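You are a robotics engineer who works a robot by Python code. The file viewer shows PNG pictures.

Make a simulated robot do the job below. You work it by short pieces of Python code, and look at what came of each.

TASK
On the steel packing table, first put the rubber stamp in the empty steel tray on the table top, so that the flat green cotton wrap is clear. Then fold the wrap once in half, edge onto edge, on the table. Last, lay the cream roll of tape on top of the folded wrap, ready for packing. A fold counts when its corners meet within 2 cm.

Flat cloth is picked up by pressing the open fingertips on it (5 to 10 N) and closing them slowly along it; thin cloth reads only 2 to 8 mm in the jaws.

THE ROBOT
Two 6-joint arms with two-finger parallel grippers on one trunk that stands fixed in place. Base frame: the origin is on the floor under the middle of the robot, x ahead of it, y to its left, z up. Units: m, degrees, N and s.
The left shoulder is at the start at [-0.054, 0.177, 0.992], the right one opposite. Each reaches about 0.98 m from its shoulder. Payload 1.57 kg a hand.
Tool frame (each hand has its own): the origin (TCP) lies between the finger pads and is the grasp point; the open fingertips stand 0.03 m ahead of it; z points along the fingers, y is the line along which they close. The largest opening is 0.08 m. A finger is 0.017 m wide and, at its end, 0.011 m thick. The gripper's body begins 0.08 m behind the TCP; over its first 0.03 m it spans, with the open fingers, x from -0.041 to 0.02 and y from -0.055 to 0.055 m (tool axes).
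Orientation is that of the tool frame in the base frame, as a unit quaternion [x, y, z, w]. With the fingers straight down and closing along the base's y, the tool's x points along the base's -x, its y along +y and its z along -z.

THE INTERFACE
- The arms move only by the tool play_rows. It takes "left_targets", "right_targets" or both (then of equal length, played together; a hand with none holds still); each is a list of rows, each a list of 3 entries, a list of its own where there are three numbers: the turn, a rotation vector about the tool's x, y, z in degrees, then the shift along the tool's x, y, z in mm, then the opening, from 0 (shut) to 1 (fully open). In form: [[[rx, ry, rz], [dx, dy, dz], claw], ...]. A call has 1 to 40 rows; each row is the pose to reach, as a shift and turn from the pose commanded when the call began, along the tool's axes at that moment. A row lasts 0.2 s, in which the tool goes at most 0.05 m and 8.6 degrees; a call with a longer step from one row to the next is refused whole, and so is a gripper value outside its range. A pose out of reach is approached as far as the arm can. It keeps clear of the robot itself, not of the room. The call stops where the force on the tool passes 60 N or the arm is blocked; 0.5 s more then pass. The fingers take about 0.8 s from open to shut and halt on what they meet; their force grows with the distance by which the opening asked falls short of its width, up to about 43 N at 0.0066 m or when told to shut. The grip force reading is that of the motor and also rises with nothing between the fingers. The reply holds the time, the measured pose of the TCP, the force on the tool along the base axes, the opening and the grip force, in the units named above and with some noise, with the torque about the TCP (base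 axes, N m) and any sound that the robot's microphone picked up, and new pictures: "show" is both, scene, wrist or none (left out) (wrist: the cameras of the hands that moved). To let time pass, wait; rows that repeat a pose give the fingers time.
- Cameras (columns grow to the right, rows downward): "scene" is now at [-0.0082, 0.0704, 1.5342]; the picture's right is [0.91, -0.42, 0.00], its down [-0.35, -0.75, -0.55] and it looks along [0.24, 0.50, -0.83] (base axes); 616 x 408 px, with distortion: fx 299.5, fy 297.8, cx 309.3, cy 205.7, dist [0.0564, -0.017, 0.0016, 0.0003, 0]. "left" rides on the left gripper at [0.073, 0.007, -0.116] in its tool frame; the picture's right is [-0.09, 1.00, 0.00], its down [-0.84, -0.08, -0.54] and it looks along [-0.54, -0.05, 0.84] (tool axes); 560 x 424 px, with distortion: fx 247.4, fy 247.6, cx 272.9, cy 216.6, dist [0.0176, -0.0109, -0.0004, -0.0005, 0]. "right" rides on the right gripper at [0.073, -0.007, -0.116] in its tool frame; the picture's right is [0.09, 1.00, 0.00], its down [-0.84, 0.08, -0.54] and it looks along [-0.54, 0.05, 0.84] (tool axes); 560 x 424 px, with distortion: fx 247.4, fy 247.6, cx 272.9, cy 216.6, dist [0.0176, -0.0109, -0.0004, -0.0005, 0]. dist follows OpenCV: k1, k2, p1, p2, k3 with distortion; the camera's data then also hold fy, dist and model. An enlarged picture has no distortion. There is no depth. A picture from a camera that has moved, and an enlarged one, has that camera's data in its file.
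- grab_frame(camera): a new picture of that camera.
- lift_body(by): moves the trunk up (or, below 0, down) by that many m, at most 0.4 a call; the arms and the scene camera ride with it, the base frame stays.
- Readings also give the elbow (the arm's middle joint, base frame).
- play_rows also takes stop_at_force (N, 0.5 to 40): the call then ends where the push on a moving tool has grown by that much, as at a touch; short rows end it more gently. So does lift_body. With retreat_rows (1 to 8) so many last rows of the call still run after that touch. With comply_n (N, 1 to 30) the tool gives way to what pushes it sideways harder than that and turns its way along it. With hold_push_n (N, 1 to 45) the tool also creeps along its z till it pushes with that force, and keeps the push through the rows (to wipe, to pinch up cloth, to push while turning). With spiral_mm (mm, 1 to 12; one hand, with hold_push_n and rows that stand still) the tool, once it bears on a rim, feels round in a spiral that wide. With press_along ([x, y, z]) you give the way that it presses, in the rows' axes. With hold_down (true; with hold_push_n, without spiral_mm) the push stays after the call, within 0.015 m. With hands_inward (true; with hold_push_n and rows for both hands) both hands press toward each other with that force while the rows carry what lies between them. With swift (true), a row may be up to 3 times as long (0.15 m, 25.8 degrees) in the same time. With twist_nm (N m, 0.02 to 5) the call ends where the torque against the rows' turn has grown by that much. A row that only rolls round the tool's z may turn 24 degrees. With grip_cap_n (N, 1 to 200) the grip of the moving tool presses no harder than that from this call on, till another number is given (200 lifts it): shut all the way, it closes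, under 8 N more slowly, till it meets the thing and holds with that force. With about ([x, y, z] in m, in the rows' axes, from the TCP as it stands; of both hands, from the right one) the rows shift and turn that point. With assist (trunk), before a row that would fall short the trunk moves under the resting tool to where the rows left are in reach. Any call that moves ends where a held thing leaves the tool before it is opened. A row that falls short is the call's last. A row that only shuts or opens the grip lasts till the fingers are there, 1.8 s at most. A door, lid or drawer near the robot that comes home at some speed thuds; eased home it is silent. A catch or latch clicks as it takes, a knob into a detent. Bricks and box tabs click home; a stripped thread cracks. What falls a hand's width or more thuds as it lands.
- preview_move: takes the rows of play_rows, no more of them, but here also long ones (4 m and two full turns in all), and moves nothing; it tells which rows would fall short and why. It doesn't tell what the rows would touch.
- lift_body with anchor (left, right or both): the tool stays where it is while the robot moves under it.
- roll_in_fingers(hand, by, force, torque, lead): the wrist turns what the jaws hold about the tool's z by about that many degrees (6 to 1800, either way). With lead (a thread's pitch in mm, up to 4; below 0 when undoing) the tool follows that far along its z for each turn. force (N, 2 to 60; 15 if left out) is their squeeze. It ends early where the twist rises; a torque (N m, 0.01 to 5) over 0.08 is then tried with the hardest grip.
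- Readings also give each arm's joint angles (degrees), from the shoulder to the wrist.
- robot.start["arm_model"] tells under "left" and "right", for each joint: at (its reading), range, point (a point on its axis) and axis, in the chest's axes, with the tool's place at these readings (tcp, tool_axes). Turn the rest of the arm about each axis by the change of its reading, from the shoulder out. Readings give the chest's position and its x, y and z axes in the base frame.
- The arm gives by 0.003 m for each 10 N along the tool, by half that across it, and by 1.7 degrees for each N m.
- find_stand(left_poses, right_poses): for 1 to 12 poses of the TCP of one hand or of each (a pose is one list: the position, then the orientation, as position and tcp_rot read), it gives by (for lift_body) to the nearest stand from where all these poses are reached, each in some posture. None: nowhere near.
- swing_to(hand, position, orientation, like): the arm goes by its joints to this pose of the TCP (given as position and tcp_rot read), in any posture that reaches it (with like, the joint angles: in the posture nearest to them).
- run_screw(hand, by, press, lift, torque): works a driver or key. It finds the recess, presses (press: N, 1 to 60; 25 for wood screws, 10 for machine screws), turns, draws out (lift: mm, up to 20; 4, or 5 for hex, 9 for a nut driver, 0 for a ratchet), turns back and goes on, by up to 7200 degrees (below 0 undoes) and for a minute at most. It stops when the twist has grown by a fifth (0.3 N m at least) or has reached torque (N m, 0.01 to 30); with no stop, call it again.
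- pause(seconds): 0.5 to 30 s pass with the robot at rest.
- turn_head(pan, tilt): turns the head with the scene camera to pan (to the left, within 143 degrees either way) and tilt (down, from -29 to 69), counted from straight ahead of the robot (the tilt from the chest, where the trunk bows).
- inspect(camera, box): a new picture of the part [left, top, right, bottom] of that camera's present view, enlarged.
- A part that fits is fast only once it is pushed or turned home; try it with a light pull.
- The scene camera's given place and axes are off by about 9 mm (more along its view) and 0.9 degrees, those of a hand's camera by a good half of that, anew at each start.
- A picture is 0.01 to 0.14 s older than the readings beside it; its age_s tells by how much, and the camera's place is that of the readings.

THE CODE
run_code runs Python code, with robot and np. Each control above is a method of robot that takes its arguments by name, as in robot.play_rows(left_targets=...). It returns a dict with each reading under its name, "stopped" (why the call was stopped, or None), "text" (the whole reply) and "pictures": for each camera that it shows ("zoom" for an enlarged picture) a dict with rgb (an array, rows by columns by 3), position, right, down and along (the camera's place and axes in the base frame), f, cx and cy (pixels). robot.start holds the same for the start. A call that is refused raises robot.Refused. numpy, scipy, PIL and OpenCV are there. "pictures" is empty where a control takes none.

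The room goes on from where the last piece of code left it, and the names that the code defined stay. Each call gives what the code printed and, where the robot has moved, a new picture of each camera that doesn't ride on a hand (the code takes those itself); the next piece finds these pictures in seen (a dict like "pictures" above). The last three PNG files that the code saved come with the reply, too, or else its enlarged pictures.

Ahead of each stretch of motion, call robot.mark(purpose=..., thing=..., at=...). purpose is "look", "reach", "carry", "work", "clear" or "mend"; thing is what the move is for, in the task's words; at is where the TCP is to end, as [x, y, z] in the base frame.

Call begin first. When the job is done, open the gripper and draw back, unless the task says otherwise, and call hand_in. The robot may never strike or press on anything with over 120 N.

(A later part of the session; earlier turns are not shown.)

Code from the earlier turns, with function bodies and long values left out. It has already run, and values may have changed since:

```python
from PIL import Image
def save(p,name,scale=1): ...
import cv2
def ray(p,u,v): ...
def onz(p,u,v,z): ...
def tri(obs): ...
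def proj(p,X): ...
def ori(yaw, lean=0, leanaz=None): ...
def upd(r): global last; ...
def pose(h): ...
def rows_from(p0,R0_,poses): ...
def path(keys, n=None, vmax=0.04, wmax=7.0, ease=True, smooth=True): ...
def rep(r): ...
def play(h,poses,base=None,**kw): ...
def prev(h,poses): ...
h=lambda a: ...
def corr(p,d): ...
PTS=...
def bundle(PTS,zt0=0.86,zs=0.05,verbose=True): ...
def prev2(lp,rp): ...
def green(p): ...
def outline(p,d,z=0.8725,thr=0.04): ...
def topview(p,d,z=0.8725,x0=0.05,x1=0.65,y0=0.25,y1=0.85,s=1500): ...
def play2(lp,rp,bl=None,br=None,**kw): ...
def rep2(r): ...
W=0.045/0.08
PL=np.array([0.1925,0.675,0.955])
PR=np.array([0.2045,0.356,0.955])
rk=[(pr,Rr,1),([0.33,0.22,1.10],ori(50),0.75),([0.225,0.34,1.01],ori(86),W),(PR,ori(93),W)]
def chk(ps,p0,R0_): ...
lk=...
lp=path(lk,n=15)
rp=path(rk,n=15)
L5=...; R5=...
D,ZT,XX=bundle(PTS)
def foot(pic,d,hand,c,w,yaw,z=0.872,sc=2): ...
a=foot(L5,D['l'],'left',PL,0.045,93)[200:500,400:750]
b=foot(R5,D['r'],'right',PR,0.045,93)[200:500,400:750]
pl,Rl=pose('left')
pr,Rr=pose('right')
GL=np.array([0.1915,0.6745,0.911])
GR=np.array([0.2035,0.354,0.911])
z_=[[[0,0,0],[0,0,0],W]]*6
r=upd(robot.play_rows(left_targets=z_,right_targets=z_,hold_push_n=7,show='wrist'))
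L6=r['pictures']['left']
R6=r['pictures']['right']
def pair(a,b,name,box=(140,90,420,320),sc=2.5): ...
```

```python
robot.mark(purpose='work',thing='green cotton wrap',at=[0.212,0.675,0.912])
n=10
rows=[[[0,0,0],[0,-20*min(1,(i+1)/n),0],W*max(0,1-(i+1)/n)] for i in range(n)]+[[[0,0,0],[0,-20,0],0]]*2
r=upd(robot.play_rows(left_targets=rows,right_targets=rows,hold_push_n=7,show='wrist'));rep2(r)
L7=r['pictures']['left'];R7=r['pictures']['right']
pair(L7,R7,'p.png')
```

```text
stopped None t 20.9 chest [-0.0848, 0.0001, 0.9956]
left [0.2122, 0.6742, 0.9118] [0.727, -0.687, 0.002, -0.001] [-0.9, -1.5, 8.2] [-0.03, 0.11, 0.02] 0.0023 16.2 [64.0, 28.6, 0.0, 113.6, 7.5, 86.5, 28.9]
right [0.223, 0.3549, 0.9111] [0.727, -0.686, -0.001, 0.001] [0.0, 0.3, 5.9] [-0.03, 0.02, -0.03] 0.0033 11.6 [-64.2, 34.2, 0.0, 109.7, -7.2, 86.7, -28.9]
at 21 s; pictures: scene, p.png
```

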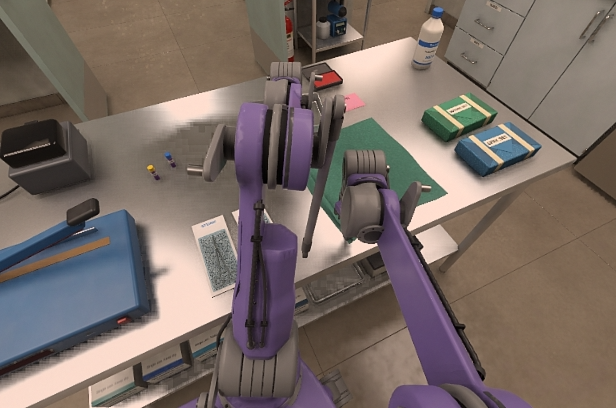

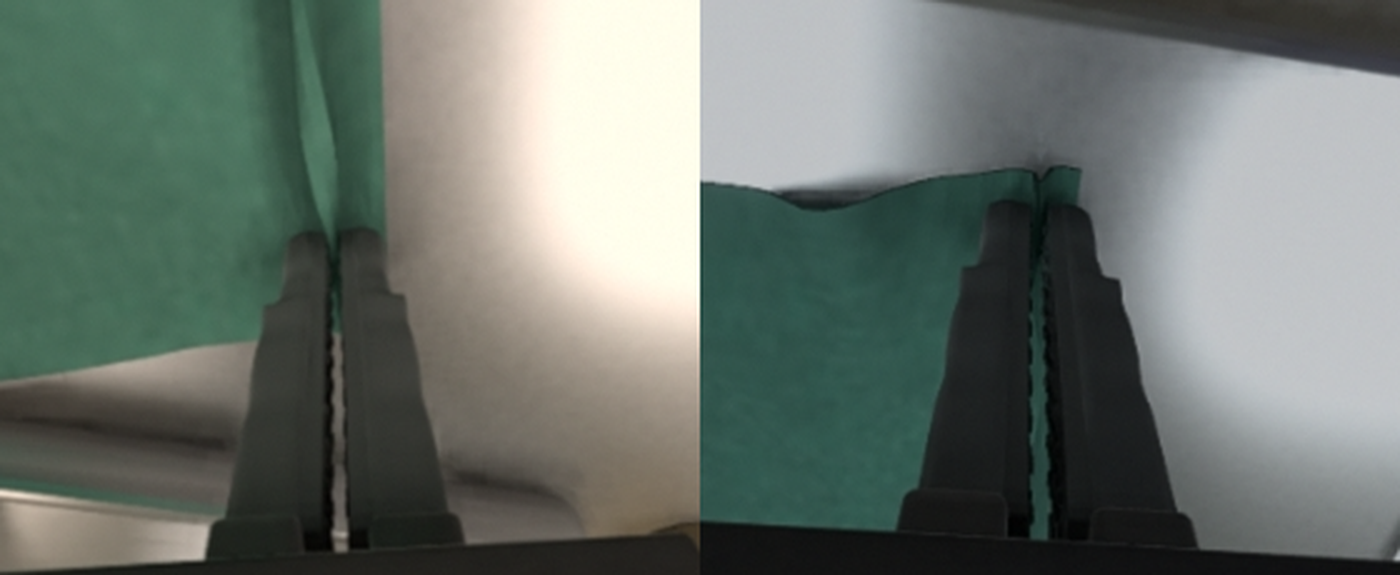

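```python
D,ZT,XX=bundle(PTS,zt0=0.879,zs=0.0008)
za=robot.inspect(camera='left',box=[215,120,335,240])['pictures']['zoom']
zb=robot.inspect(camera='right',box=[215,120,335,240])['pictures']['zoom']
Image.fromarray(np.hstack([za['rgb'],zb['rgb']]).astype(np.uint8)).resize((1400,700)).save('p.png')
save(L7,'l7.png',2);save(R7,'r7.png',2)
```

```text
cost 21.731298833512096 n 69 table 0.8783702207613381 0.0007588371337080581
{'l': array([-0.0022, -0.0009, -0.0087,  0.0058,  0.0017,  0.0006]), 'r': array([-0.0007,  0.0029,  0.    , -0.0033,  0.0014,  0.0018]), 's': array([-0.0028, -0.0011, -0.0053,  0.0128, -0.0048,  0.0074])}
A [0.5342 0.3555 0.8806] [0.0014 0.0014 0.0012]
B [0.5195 0.7133 0.8803] [0.002  0.002  0.0012]
k1 [0.4068 0.7818 0.8785] [0.0015 0.0013 0.0011]
k2 [0.5338 0.7807 0.879 ] [0.0019 0.0016 0.0011]
k3 [0.5351 0.8568 0.8785] [0.0023 0.0019 0.0011]
k4 [0.4071 0.8547 0.8788] [0.0024 0.0029 0.0013]
s1 [0.2894 0.5158 0.8922] [0.0009 0.0013 0.0037]
s2 [0.2846 0.5444 0.8937] [0.001  0.0016 0.0038]
s4 [0.3495 0.528  0.8917] [0.0013 0.0014 0.0036]
knob [0.3166 0.5367 0.9379] [0.0011 0.0022 0.0053]
tape [0.0796 0.8181 0.9006] [0.0022 0.0037 0.0027]
C [0.16   0.6916 0.8802] [0.0013 0.002  0.0012]
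t1 [0.1264 0.772  0.9128] [0.0024 0.0045 0.0036]
t2 [0.1598 0.9205 0.9148] [0.0025 0.0068 0.004 ]
D [0.1745 0.3325 0.8805] [0.0016 0.0014 0.0012]
at 21 s; pictures: p.png, l7.png, r7.png
```

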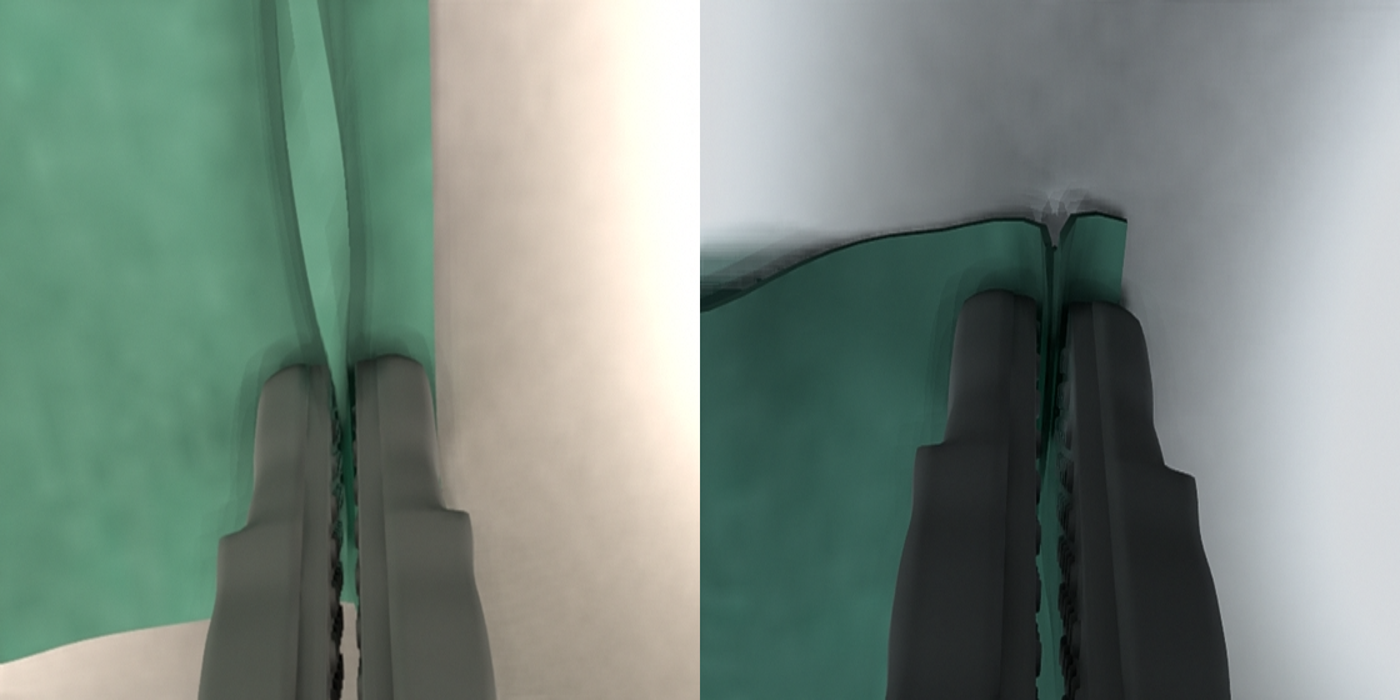

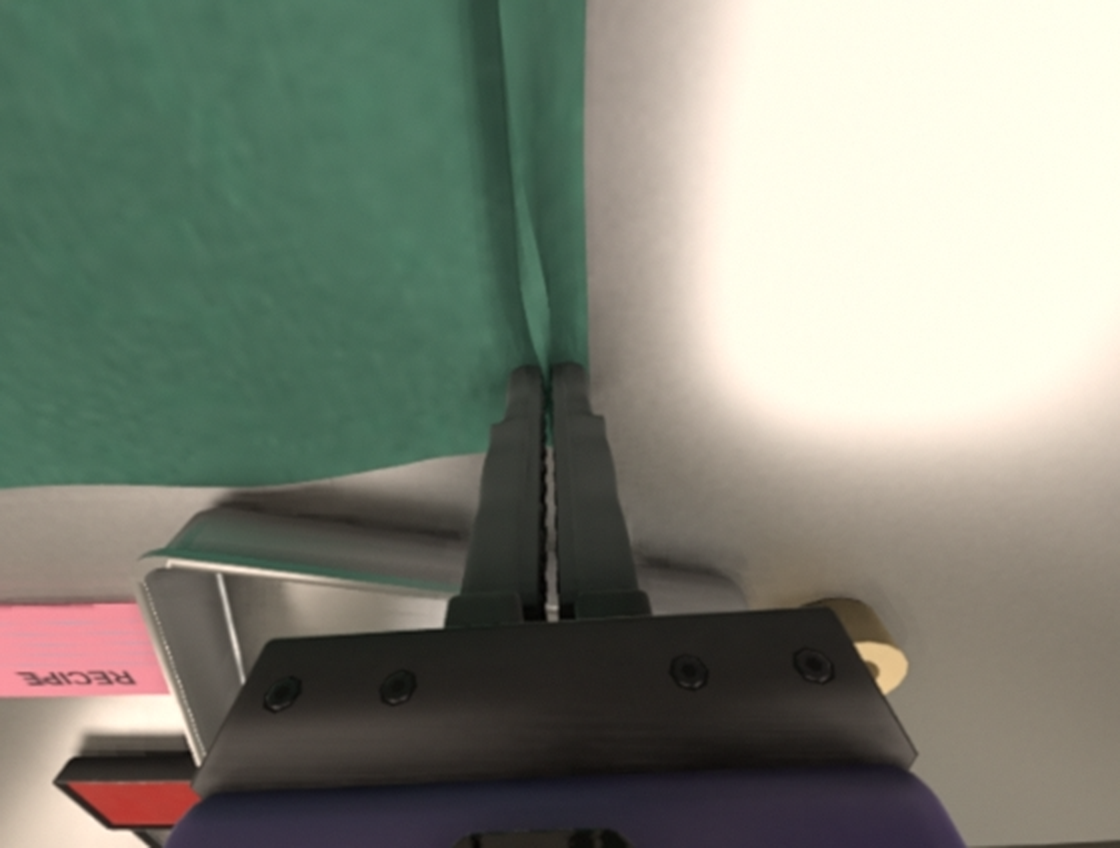

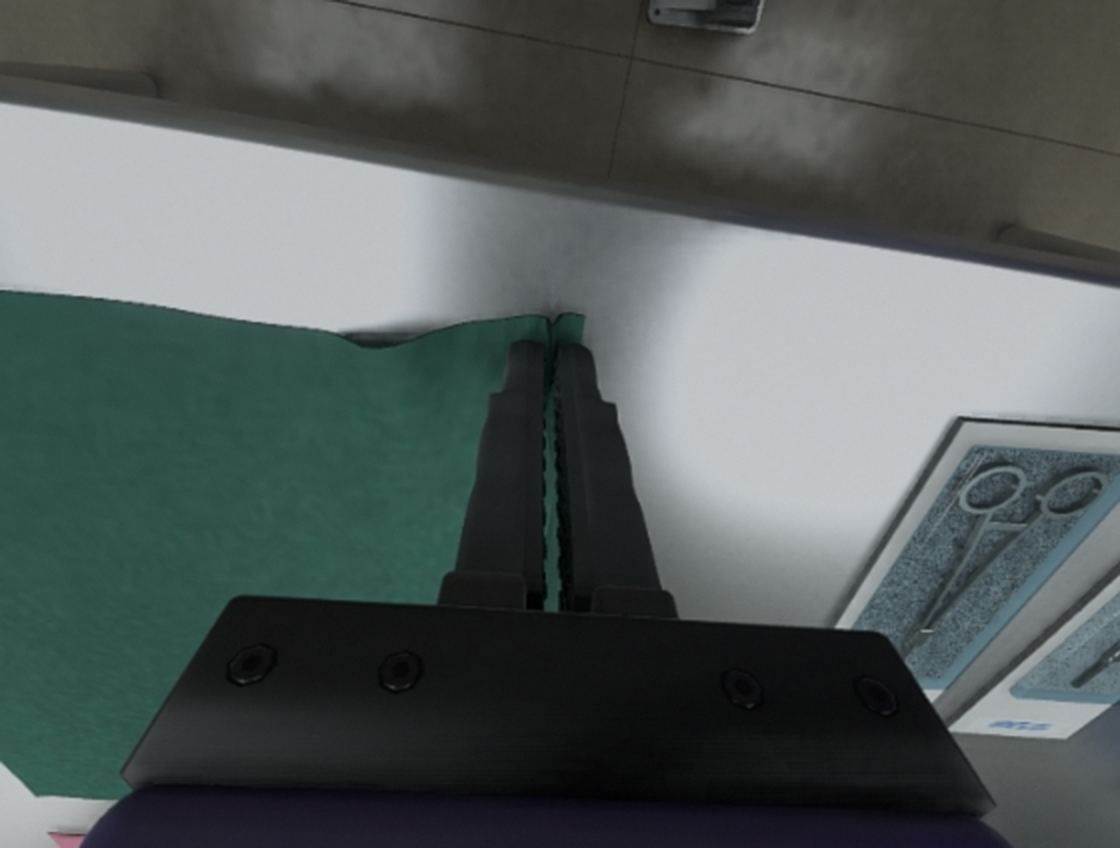

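```python
pl,Rl=pose('left');pr,Rr=pose('right')
SL=np.array([0.2122,0.6742,0.912]);SR=np.array([0.223,0.3549,0.9112])
EL=np.array([0.467,0.6916,0.912]);ER=np.array([0.480,0.374,0.9112])
def arc(S,E,th,H=0.105):
    t=np.radians(th);s=(1-np.cos(t))/2
    s=0.7*s+0.3*th/180
    return S+(E-S)*s+np.array([0,0,H*np.sin(t)])
robot.mark(purpose='work',thing='green cotton wrap',at=EL.tolist())
ths=[4,11,20,30,40,50,60,70,80,88,92]
lp=[(arc(SL,EL,t),ori(93),0) for t in ths];rp=[(arc(SR,ER,t),ori(93),0) for t in ths]
r=play2(lp,rp,show='wrist');rep2(r)
L8=robot.grab_frame(camera='left')['pictures']['left'];R8=robot.grab_frame(camera='right')['pictures']['right']
save(L8,'l8.png',2);save(R8,'r8.png',2)
```

```text
stopped None t 23.6 chest [-0.0837, 0.0016, 0.9972]
left [0.3437, 0.6829, 1.0144] [0.723, -0.69, 0.001, 0.0] [-0.3, 0.1, -0.6] [0.02, 0.0, 0.01] 0.0023 16.2 [54.7, 36.6, 0.0, 86.3, 6.8, 85.3, 37.7]
right [0.3563, 0.3645, 1.0148] [0.724, -0.69, 0.004, 0.001] [0.3, 0.1, -0.1] [0.0, 0.07, 0.02] 0.0033 11.4 [-55.6, 45.9, 0.0, 79.2, -7.1, 85.6, -36.9]
at 24 s; pictures: scene, l8.png, r8.png
```

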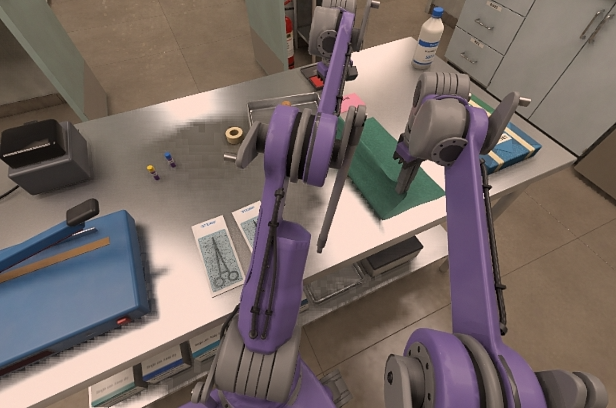

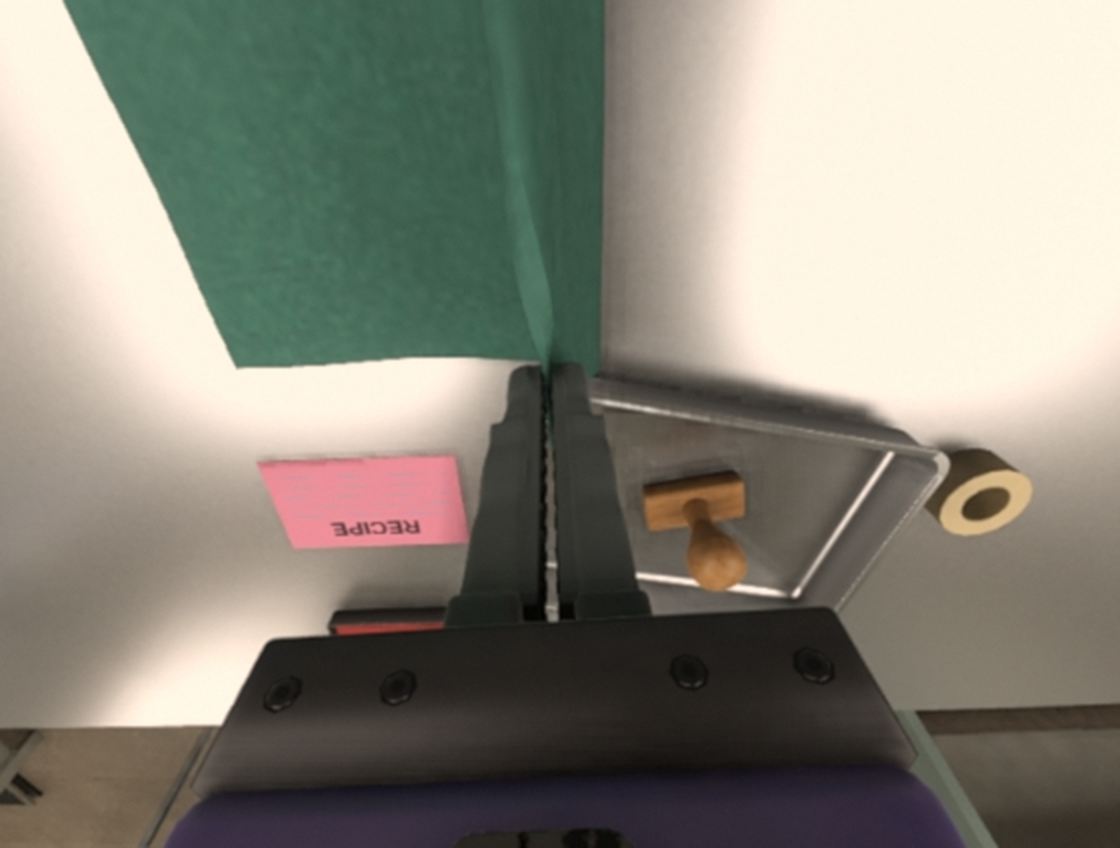

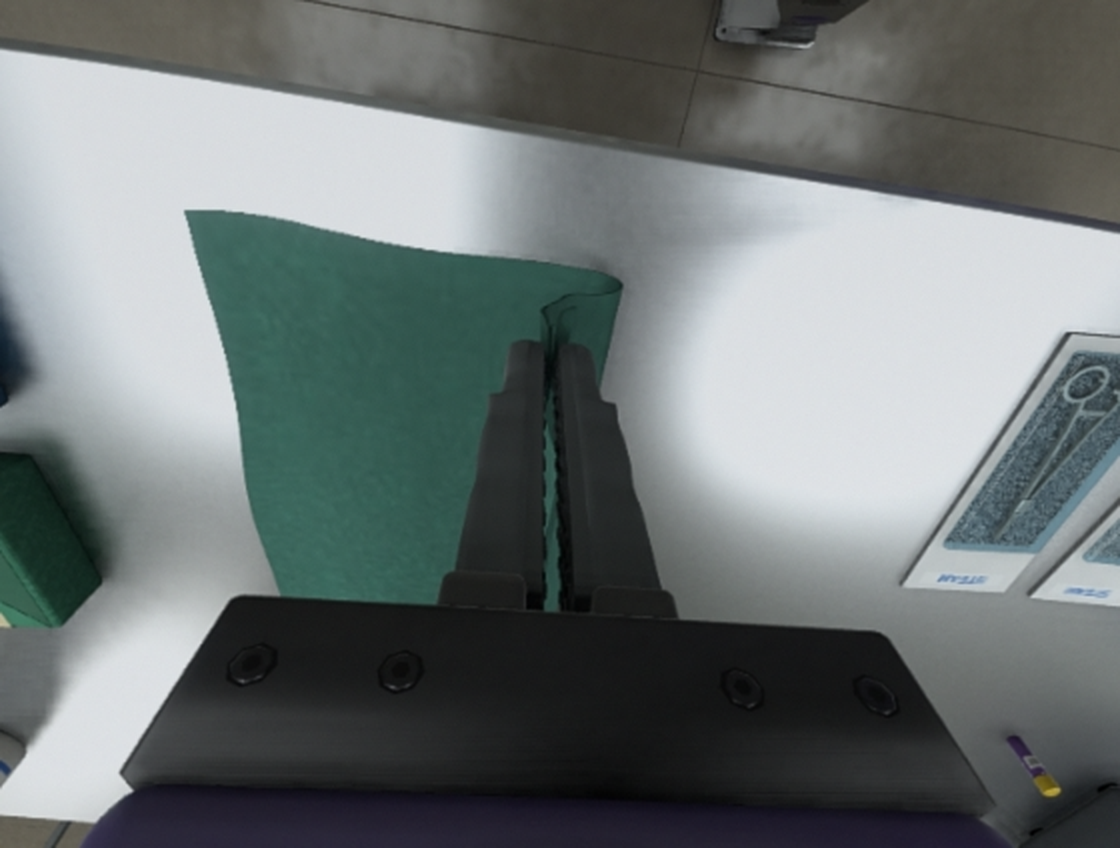

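```python
print('A',onz(corr(R8,D['r']),*h((184,210)),0.8803),'B',onz(corr(L8,D['l']),*h((237,368)),0.8803))
za=robot.inspect(camera='scene',box=[330,110,465,230])['pictures']['zoom'];save(za,'a.png',2)
zb=robot.inspect(camera='right',box=[240,115,330,195])['pictures']['zoom'];save(zb,'b.png',2)
print('A scene',proj(corr(za,D['s']),XX['A'])*2,proj(corr(za,D['s']),XX['B'])*2)
q=corr(R8,D['r'])
for px in ((622,286),(600,272),(560,264)):
    o,d=ray(q,*h(px));print(px,o+d*(0.349-o[1])/d[1])
```

```text
A [0.53   0.3557 0.8803] B [0.5199 0.7153 0.8803]
A scene [[962.008  566.8314]] [[451.5643  49.039 ]]
(622, 286) [0.3277 0.349  0.9272]
(600, 272) [0.3354 0.349  0.9094]
(560, 264) [0.3533 0.349  0.9055]
at 24 s; pictures: a.png, b.png
```

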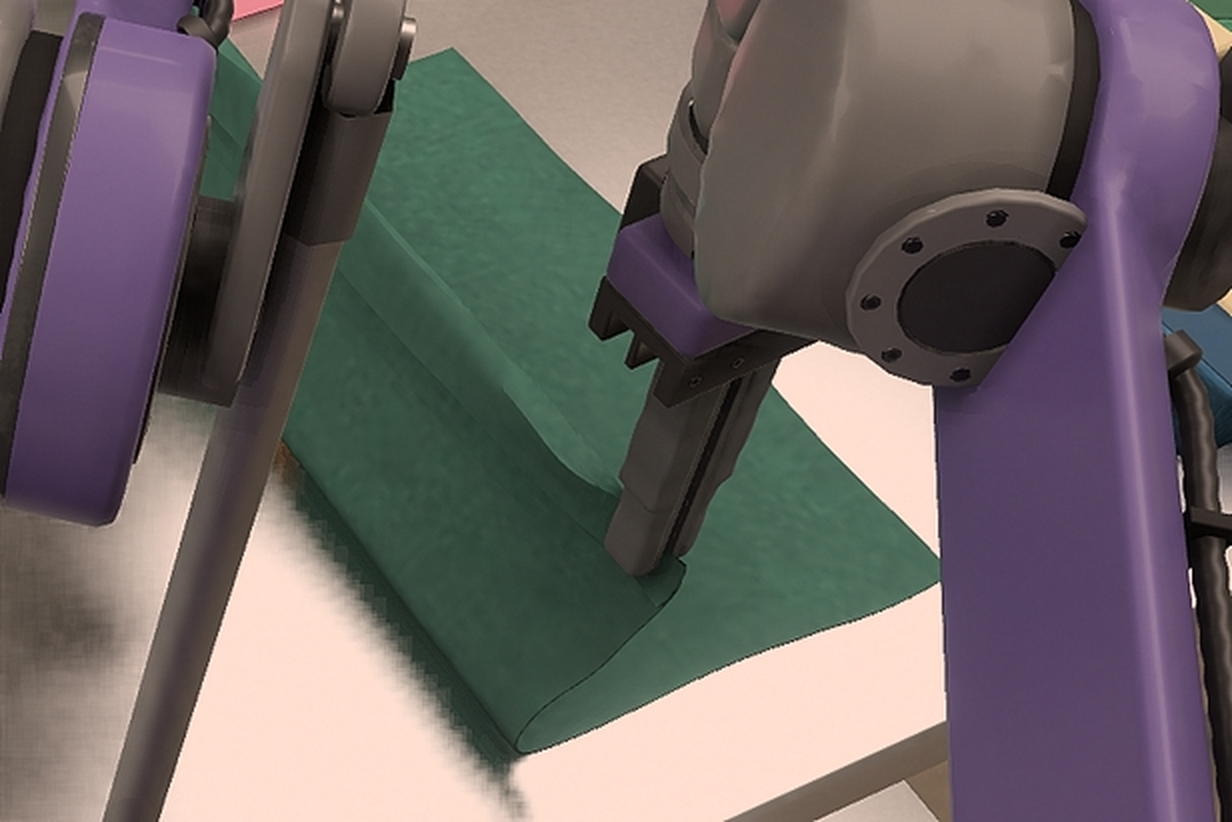

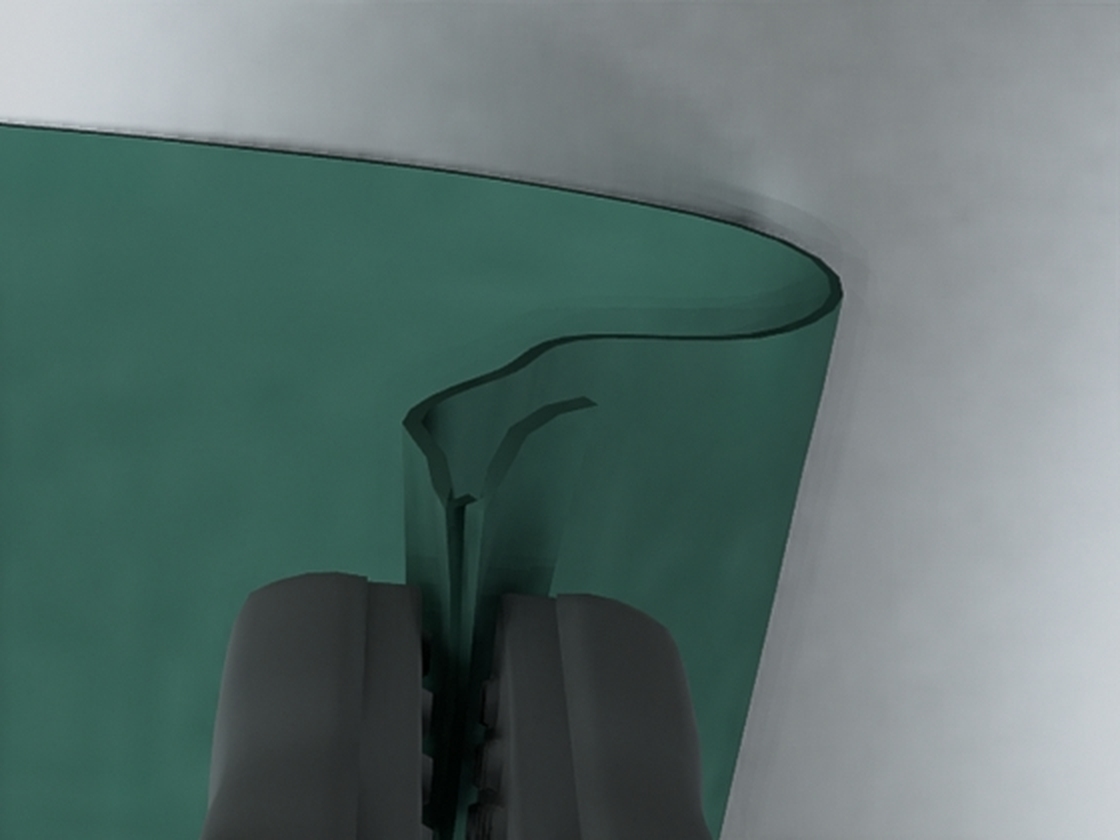

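```python
def tip(P,R_): return np.array(P)-R_.apply([0,0,0.03])   # TCP for a fingertip place
TL=np.array([0.467,0.692,0.892]);TR=np.array([0.478,0.374,0.892])
for ll,lr,az in ((0,8,45),(5,12,45),(8,15,45),(10,18,45),(12,22,45)):
    Ra,Rb=ori(93,ll,az),ori(93,lr,az)
    lp=[(tip(TL,Ra),Ra,0),(tip(TL+[.018,0,0.003],Ra),Ra,1),(tip(TL+[.06,0,0.003],Ra),Ra,1),(tip(TL+[.02,0,0.06],Ra),Ra,1)]
    rp=[(tip(TR,Rb),Rb,0),(tip(TR+[.018,0,0.003],Rb),Rb,1),(tip(TR+[.06,0,0.003],Rb),Rb,1),(tip(TR+[.02,0,0.06],Rb),Rb,1)]
    print(ll,lr,prev2(lp,rp),'\n')
```

```text
0 8 left hand would fall short: row 2, 3, 4 (row 2: the arm is stretched; short by 0.009 m and 0.0 degrees; the last pose is in reach with the trunk moved by 0.05 m; with assist the robot looks for a place from which the rows are in reach)
right hand would fall short: row 2, 3, 4 (row 2: the arm is stretched; short by 0.005 m and 0.0 degrees; the last pose is in reach with the trunk moved by 0.05 m; with assist the robot looks for a place from which the rows are in reach) 

5 12 left hand would fall short: row 3, 4 (row 3: the arm is stretched; short by 0.021 m and 0.0 degrees; the last pose is in reach with the trunk moved by 0.05 m; with assist the robot looks for a place from which the rows are in reach)
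right hand would fall short: row 3, 4 (row 3: the arm is stretched; short by 0.023 m and 0.0 degrees; the last pose is in reach with the trunk moved by 0.05 m; with assist the robot looks for a place from which the rows are in reach) 

8 15 left hand would fall short: row 3 (row 3: the arm is stretched; short by 0.003 m and 0.0 degrees; another posture of the arm reaches the last pose; with assist the robot looks for a place from which the rows are in reach)
right hand would fall short: row 3 (row 3: the arm is stretched; short by 0.003 m and 0.0 degrees; another posture of the arm reaches the last pose; with assist the robot looks for a place from which the rows are in reach) 

10 18 every row is in reach 

12 22 every row is in reach
at 24 s; pictures: scene
```

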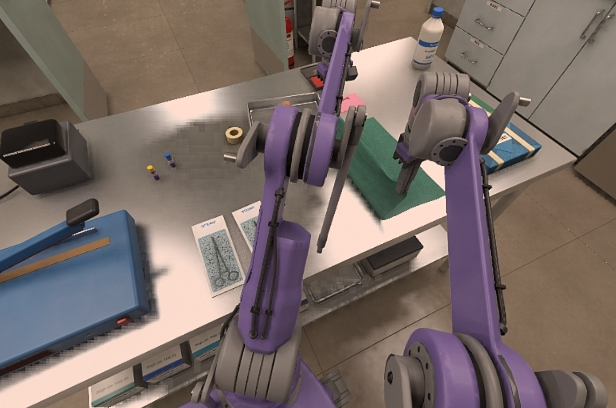

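```python
robot.mark(purpose='work',thing='green cotton wrap',at=[0.464,0.689,0.924])
TL=np.array([0.467,0.692,0.895]);TR=np.array([0.478,0.374,0.895])
dz=np.array([0,0,0.03])
ths=[96,104,114,124,134,144,153,162,170,176,180]
lp=[];rp=[]
for t in ths:
    k=(t-92)/88
    for S,T_,le,out in ((SL,TL,10,lp),(SR,TR,17,rp)):
        P=arc(S-dz,np.r_[T_[:2],S[2]-0.03],t,H=0.103)+np.array([0,0,(T_[2]-S[2]+0.03)*k**2])
        R_=ori(93,le*k,45);out.append((tip(P,R_),R_,0))
print(prev2(lp,rp))
r=play2(lp,rp,show='wrist');rep2(r)
L9=robot.grab_frame(camera='left')['pictures']['left'];R9=robot.grab_frame(camera='right')['pictures']['right']
save(L9,'l9.png',2);save(R9,'r9.png',2)
za=robot.inspect(camera='scene',box=[330,105,470,235])['pictures']['zoom'];save(za,'a.png',2)
print(lp[-1][0],rp[-1][0])
```

```text
every row is in reach
stopped None t 26.3 chest [-0.0838, 0.0015, 0.9971]
left [0.4623, 0.6886, 0.9246] [0.724, -0.684, 0.003, -0.086] [-0.1, -0.3, -0.1] [0.02, 0.01, -0.01] 0.0023 16.2 [46.3, 47.9, 0.0, 92.4, 6.2, 74.4, 46.6]
right [0.4716, 0.3688, 0.9224] [0.72, -0.678, 0.003, -0.151] [-0.6, 0.0, 0.3] [-0.03, 0.01, 0.01] 0.0033 11.4 [-47.6, 48.7, 0.0, 93.5, -6.8, 67.1, -45.3]
[0.4633 0.6883 0.9245] [0.4718 0.3678 0.9237]
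at 26 s; pictures: scene, l9.png, r9.png, a.png
```

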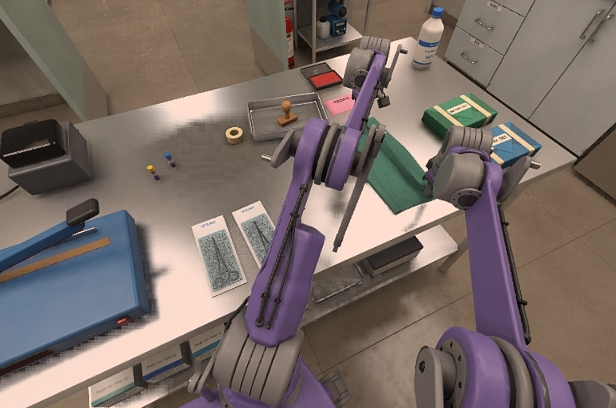

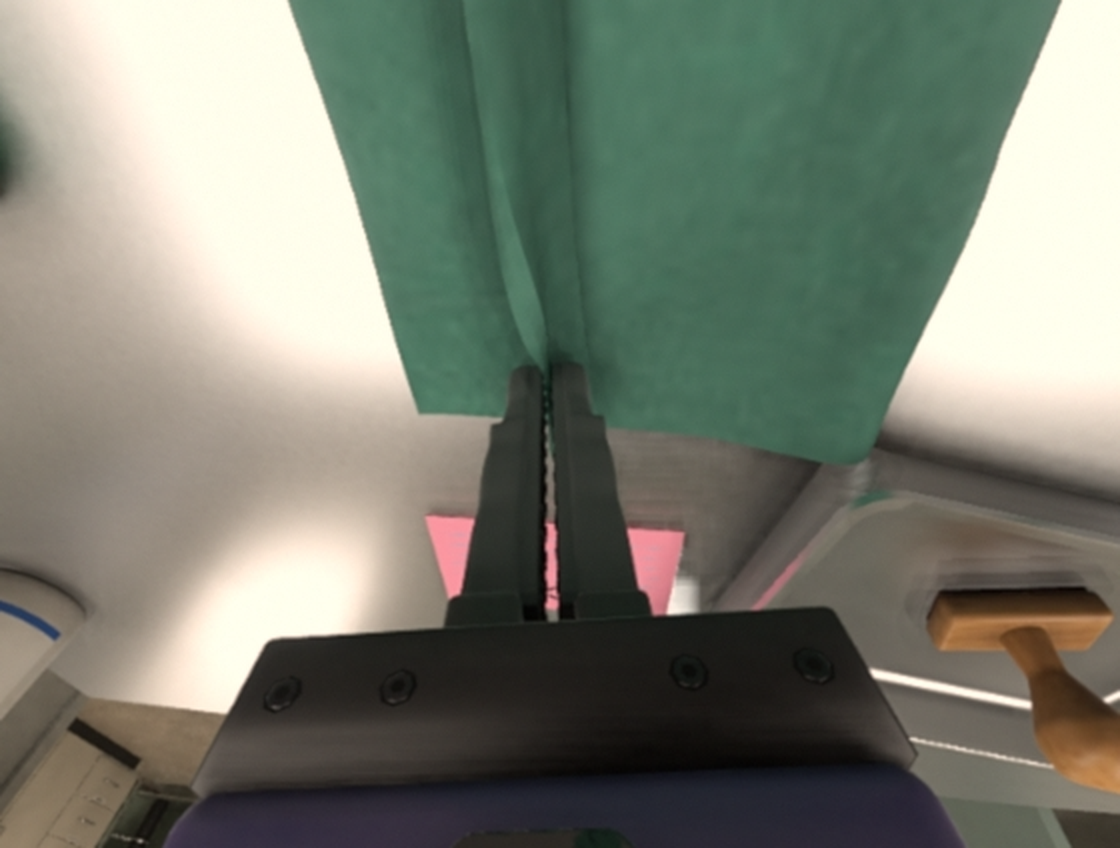

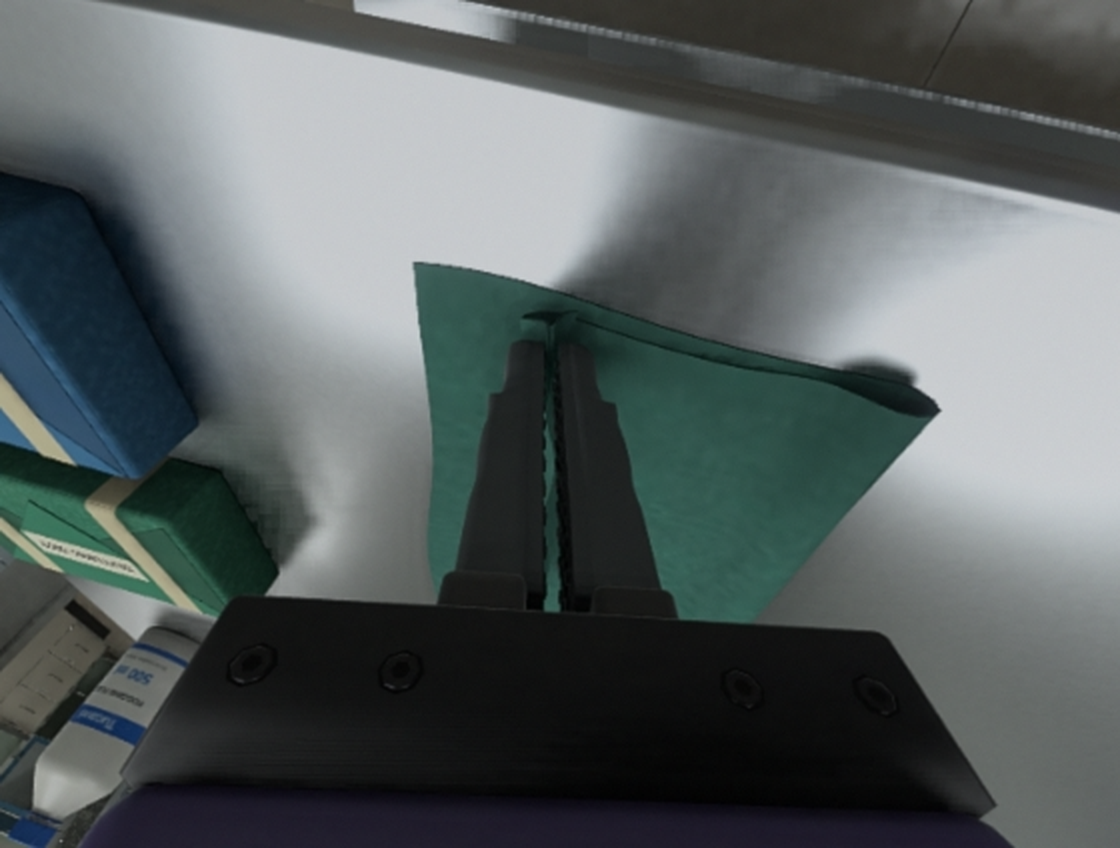

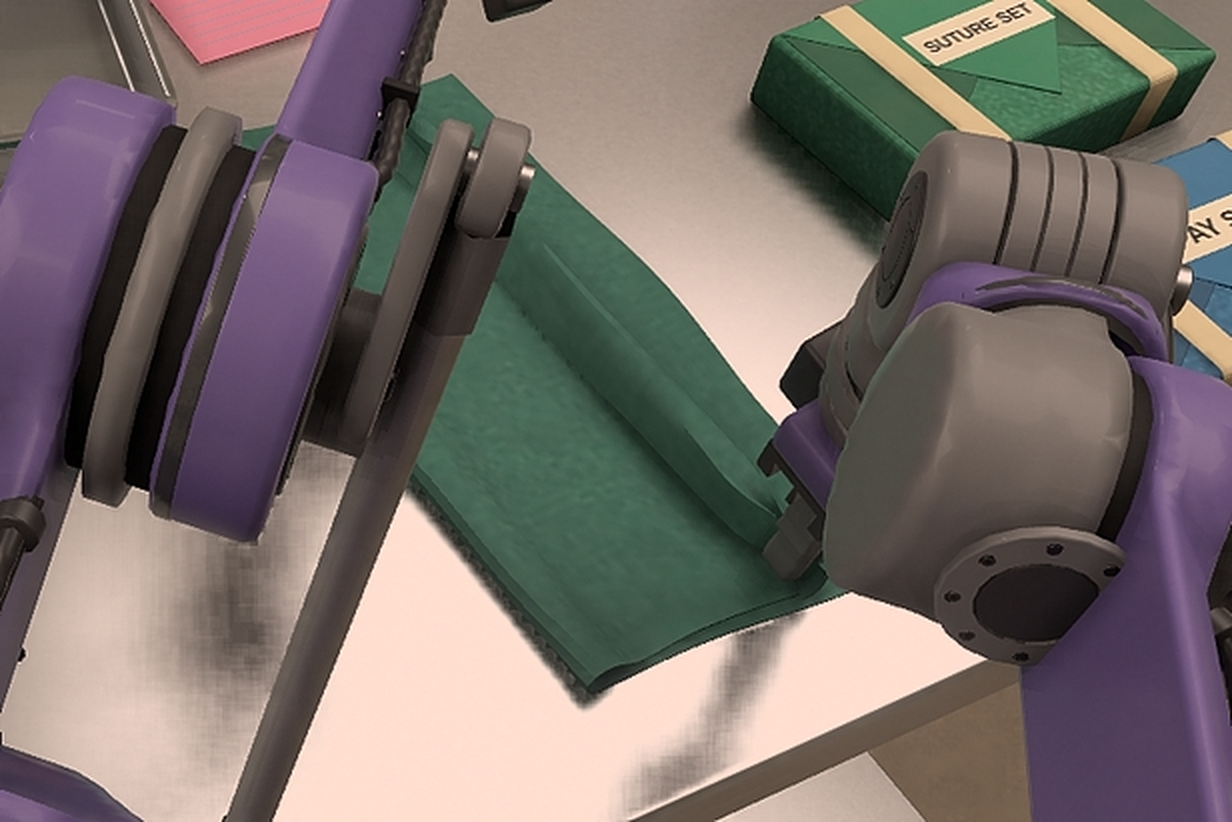

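```python
qr=corr(R9,D['r']);ql=corr(L9,D['l']);qs=corr(za,D['s'])
print('A',onz(qr,*h((414,262)),0.8803),'B',onz(ql,*h((419,413)),0.8803),onz(qs,*h((450,73)),0.8803))
print('crease near',tri([(qr,*h((940,410))),(qs,*h((586,684)))]))
for z in (0.884,0.889,0.894):
    print(z,'R',onz(qr,*h((940,410)),z),onz(qr,*h((760,618)),z),'L',onz(ql,*h((872,452)),z),onz(ql,*h((965,245)),z),onz(ql,*h((1060,0)),z),'S',onz(qs,*h((586,684)),z),onz(qs,*h((415,478)),z))
zb=robot.inspect(camera='right',box=[240,120,340,200])['pictures']['zoom'];save(zb,'b.png',2)
zc=robot.inspect(camera='right',box=[385,160,485,230])['pictures']['zoom'];save(zc,'c.png',2)
zd=robot.inspect(camera='scene',box=[385,175,440,220])['pictures']['zoom'];save(zd,'d.png',2)
```

```text
A [0.5287 0.3567 0.8803] B [0.5233 0.7153 0.8803] [0.5213 0.7159 0.8803]
crease near (array([0.3614, 0.3592, 0.8878]), [0.0, 0.0])
0.884 R [0.3587 0.3616 0.884 ] [0.3526 0.5026 0.884 ] L [0.3482 0.7231 0.884 ] [0.3509 0.647  0.884 ] [0.3548 0.5951 0.884 ] S [0.3636 0.3609 0.884 ] [0.3576 0.485  0.884 ]
0.889 R [0.3623 0.3585 0.889 ] [0.3564 0.4943 0.889 ] L [0.3515 0.7188 0.889 ] [0.3541 0.6453 0.889 ] [0.3579 0.5951 0.889 ] S [0.3607 0.3587 0.889 ] [0.3547 0.4818 0.889 ]
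0.894 R [0.3659 0.3554 0.894 ] [0.3602 0.4861 0.894 ] L [0.3548 0.7146 0.894 ] [0.3573 0.6435 0.894 ] [0.3609 0.5951 0.894 ] S [0.3579 0.3565 0.894 ] [0.3519 0.4786 0.894 ]
at 26 s; pictures: b.png, c.png, d.png
```

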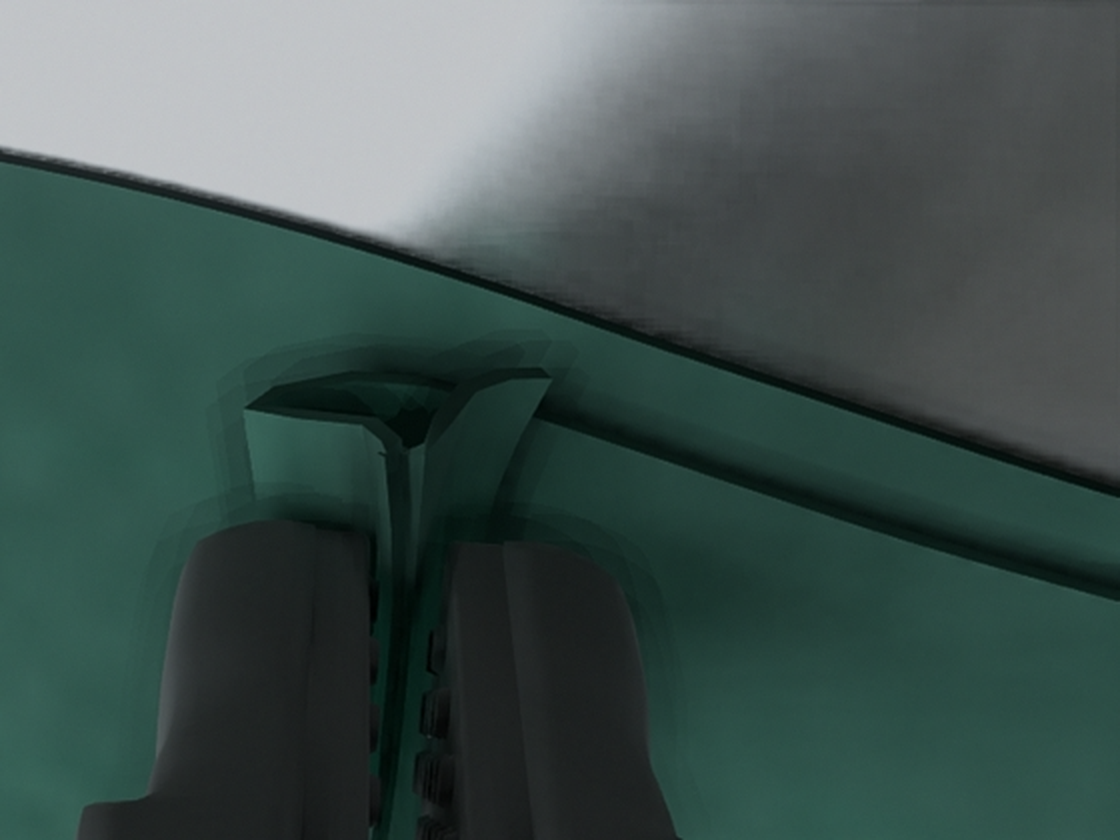

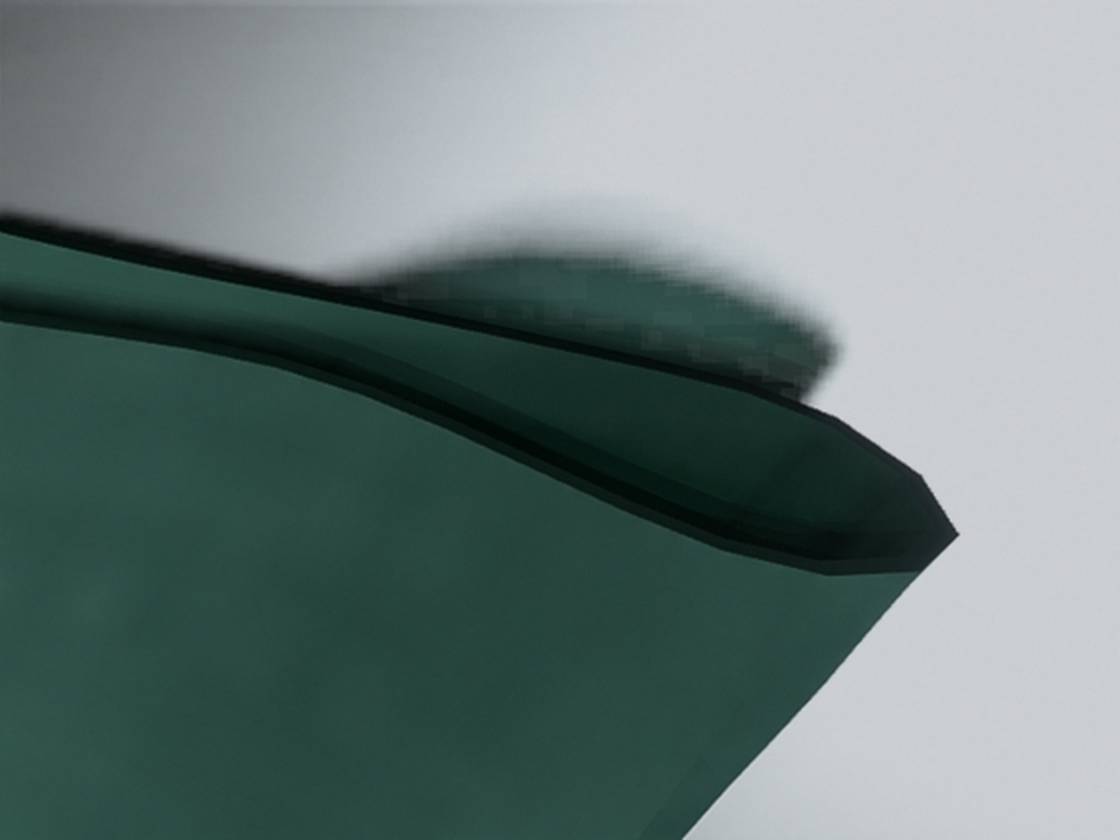

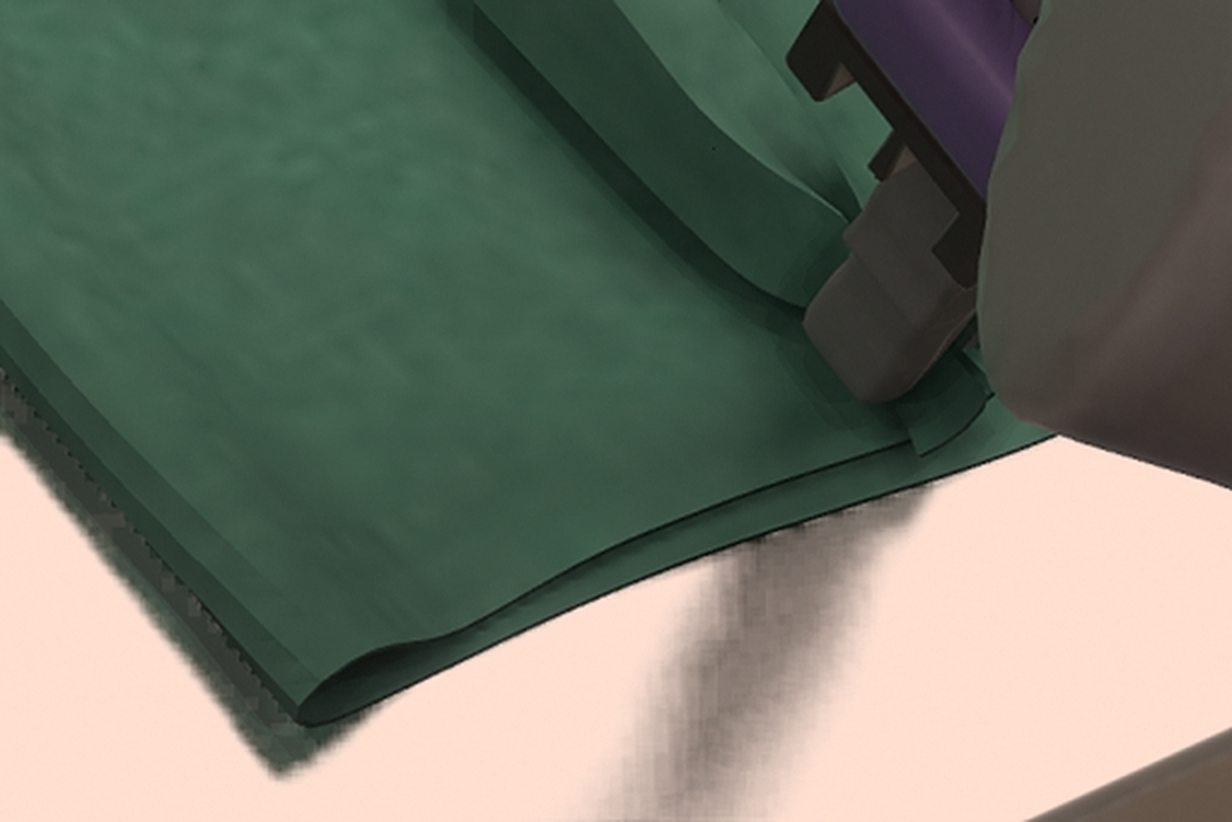

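```python
robot.mark(purpose='mend',thing='green cotton wrap',at=[0.457,0.688,0.920])
Ra,Rb=ori(93,10,45),ori(93,17,45)
def tp(side,x,hh):
    # fingertip place on the fold line; x is that of the right hand
    if side=='right': return np.array([x,0.374+(x-0.478)*0.06,0.882+hh])
    return np.array([x-0.009,0.692+(x-0.478)*0.06,0.882+hh])
up=[(0.474,0.019),(0.462,0.034),(0.444,0.053),(0.424,0.073),(0.404,0.090),(0.387,0.099),(0.378,0.098),(0.380,0.093)]
lp=[(tip(tp('left',*a),Ra),Ra,0) for a in up];rp=[(tip(tp('right',*a),Rb),Rb,0) for a in up]
dn=[(0.390,0.083),(0.404,0.069),(0.420,0.054),(0.435,0.039),(0.448,0.026),(0.458,0.017),(0.465,0.012),(0.469,0.010)]
lp+=[(tip(tp('left',*a),Ra),Ra,0) for a in dn];rp+=[(tip(tp('right',*a),Rb),Rb,0) for a in dn]
t=prev2(lp,rp);print(t)
def look(tag=''):
    global Lc,Rc,Sc
    Lc=robot.grab_frame(camera='left')['pictures']['left'];Rc=robot.grab_frame(camera='right')['pictures']['right']
    save(Lc,'l%s.png'%tag,2);save(Rc,'r%s.png'%tag,2)
    Sc=robot.inspect(camera='scene',box=[330,105,470,235])['pictures']['zoom'];save(Sc,'a%s.png'%tag,2)
if t.startswith('every'):
    r=play2(lp,rp);rep2(r);look('10')
```

```text
every row is in reach
stopped None t 30.0 chest [-0.0837, 0.0016, 0.9972]
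left [0.4576, 0.6873, 0.921] [0.721, -0.688, -0.001, -0.085] [-0.5, -0.5, -0.3] [-0.04, 0.03, 0.02] 0.0023 16.8 [46.4, 47.2, 0.0, 93.7, 5.8, 74.6, 46.0]
right [0.4645, 0.3668, 0.9212] [0.716, -0.683, 0.0, -0.147] [0.4, 0.0, -0.5] [0.0, 0.02, 0.0] 0.0033 11.5 [-47.9, 47.8, 0.0, 94.4, -6.7, 67.7, -44.4]
at 30 s; pictures: scene, l10.png, r10.png, a10.png
```

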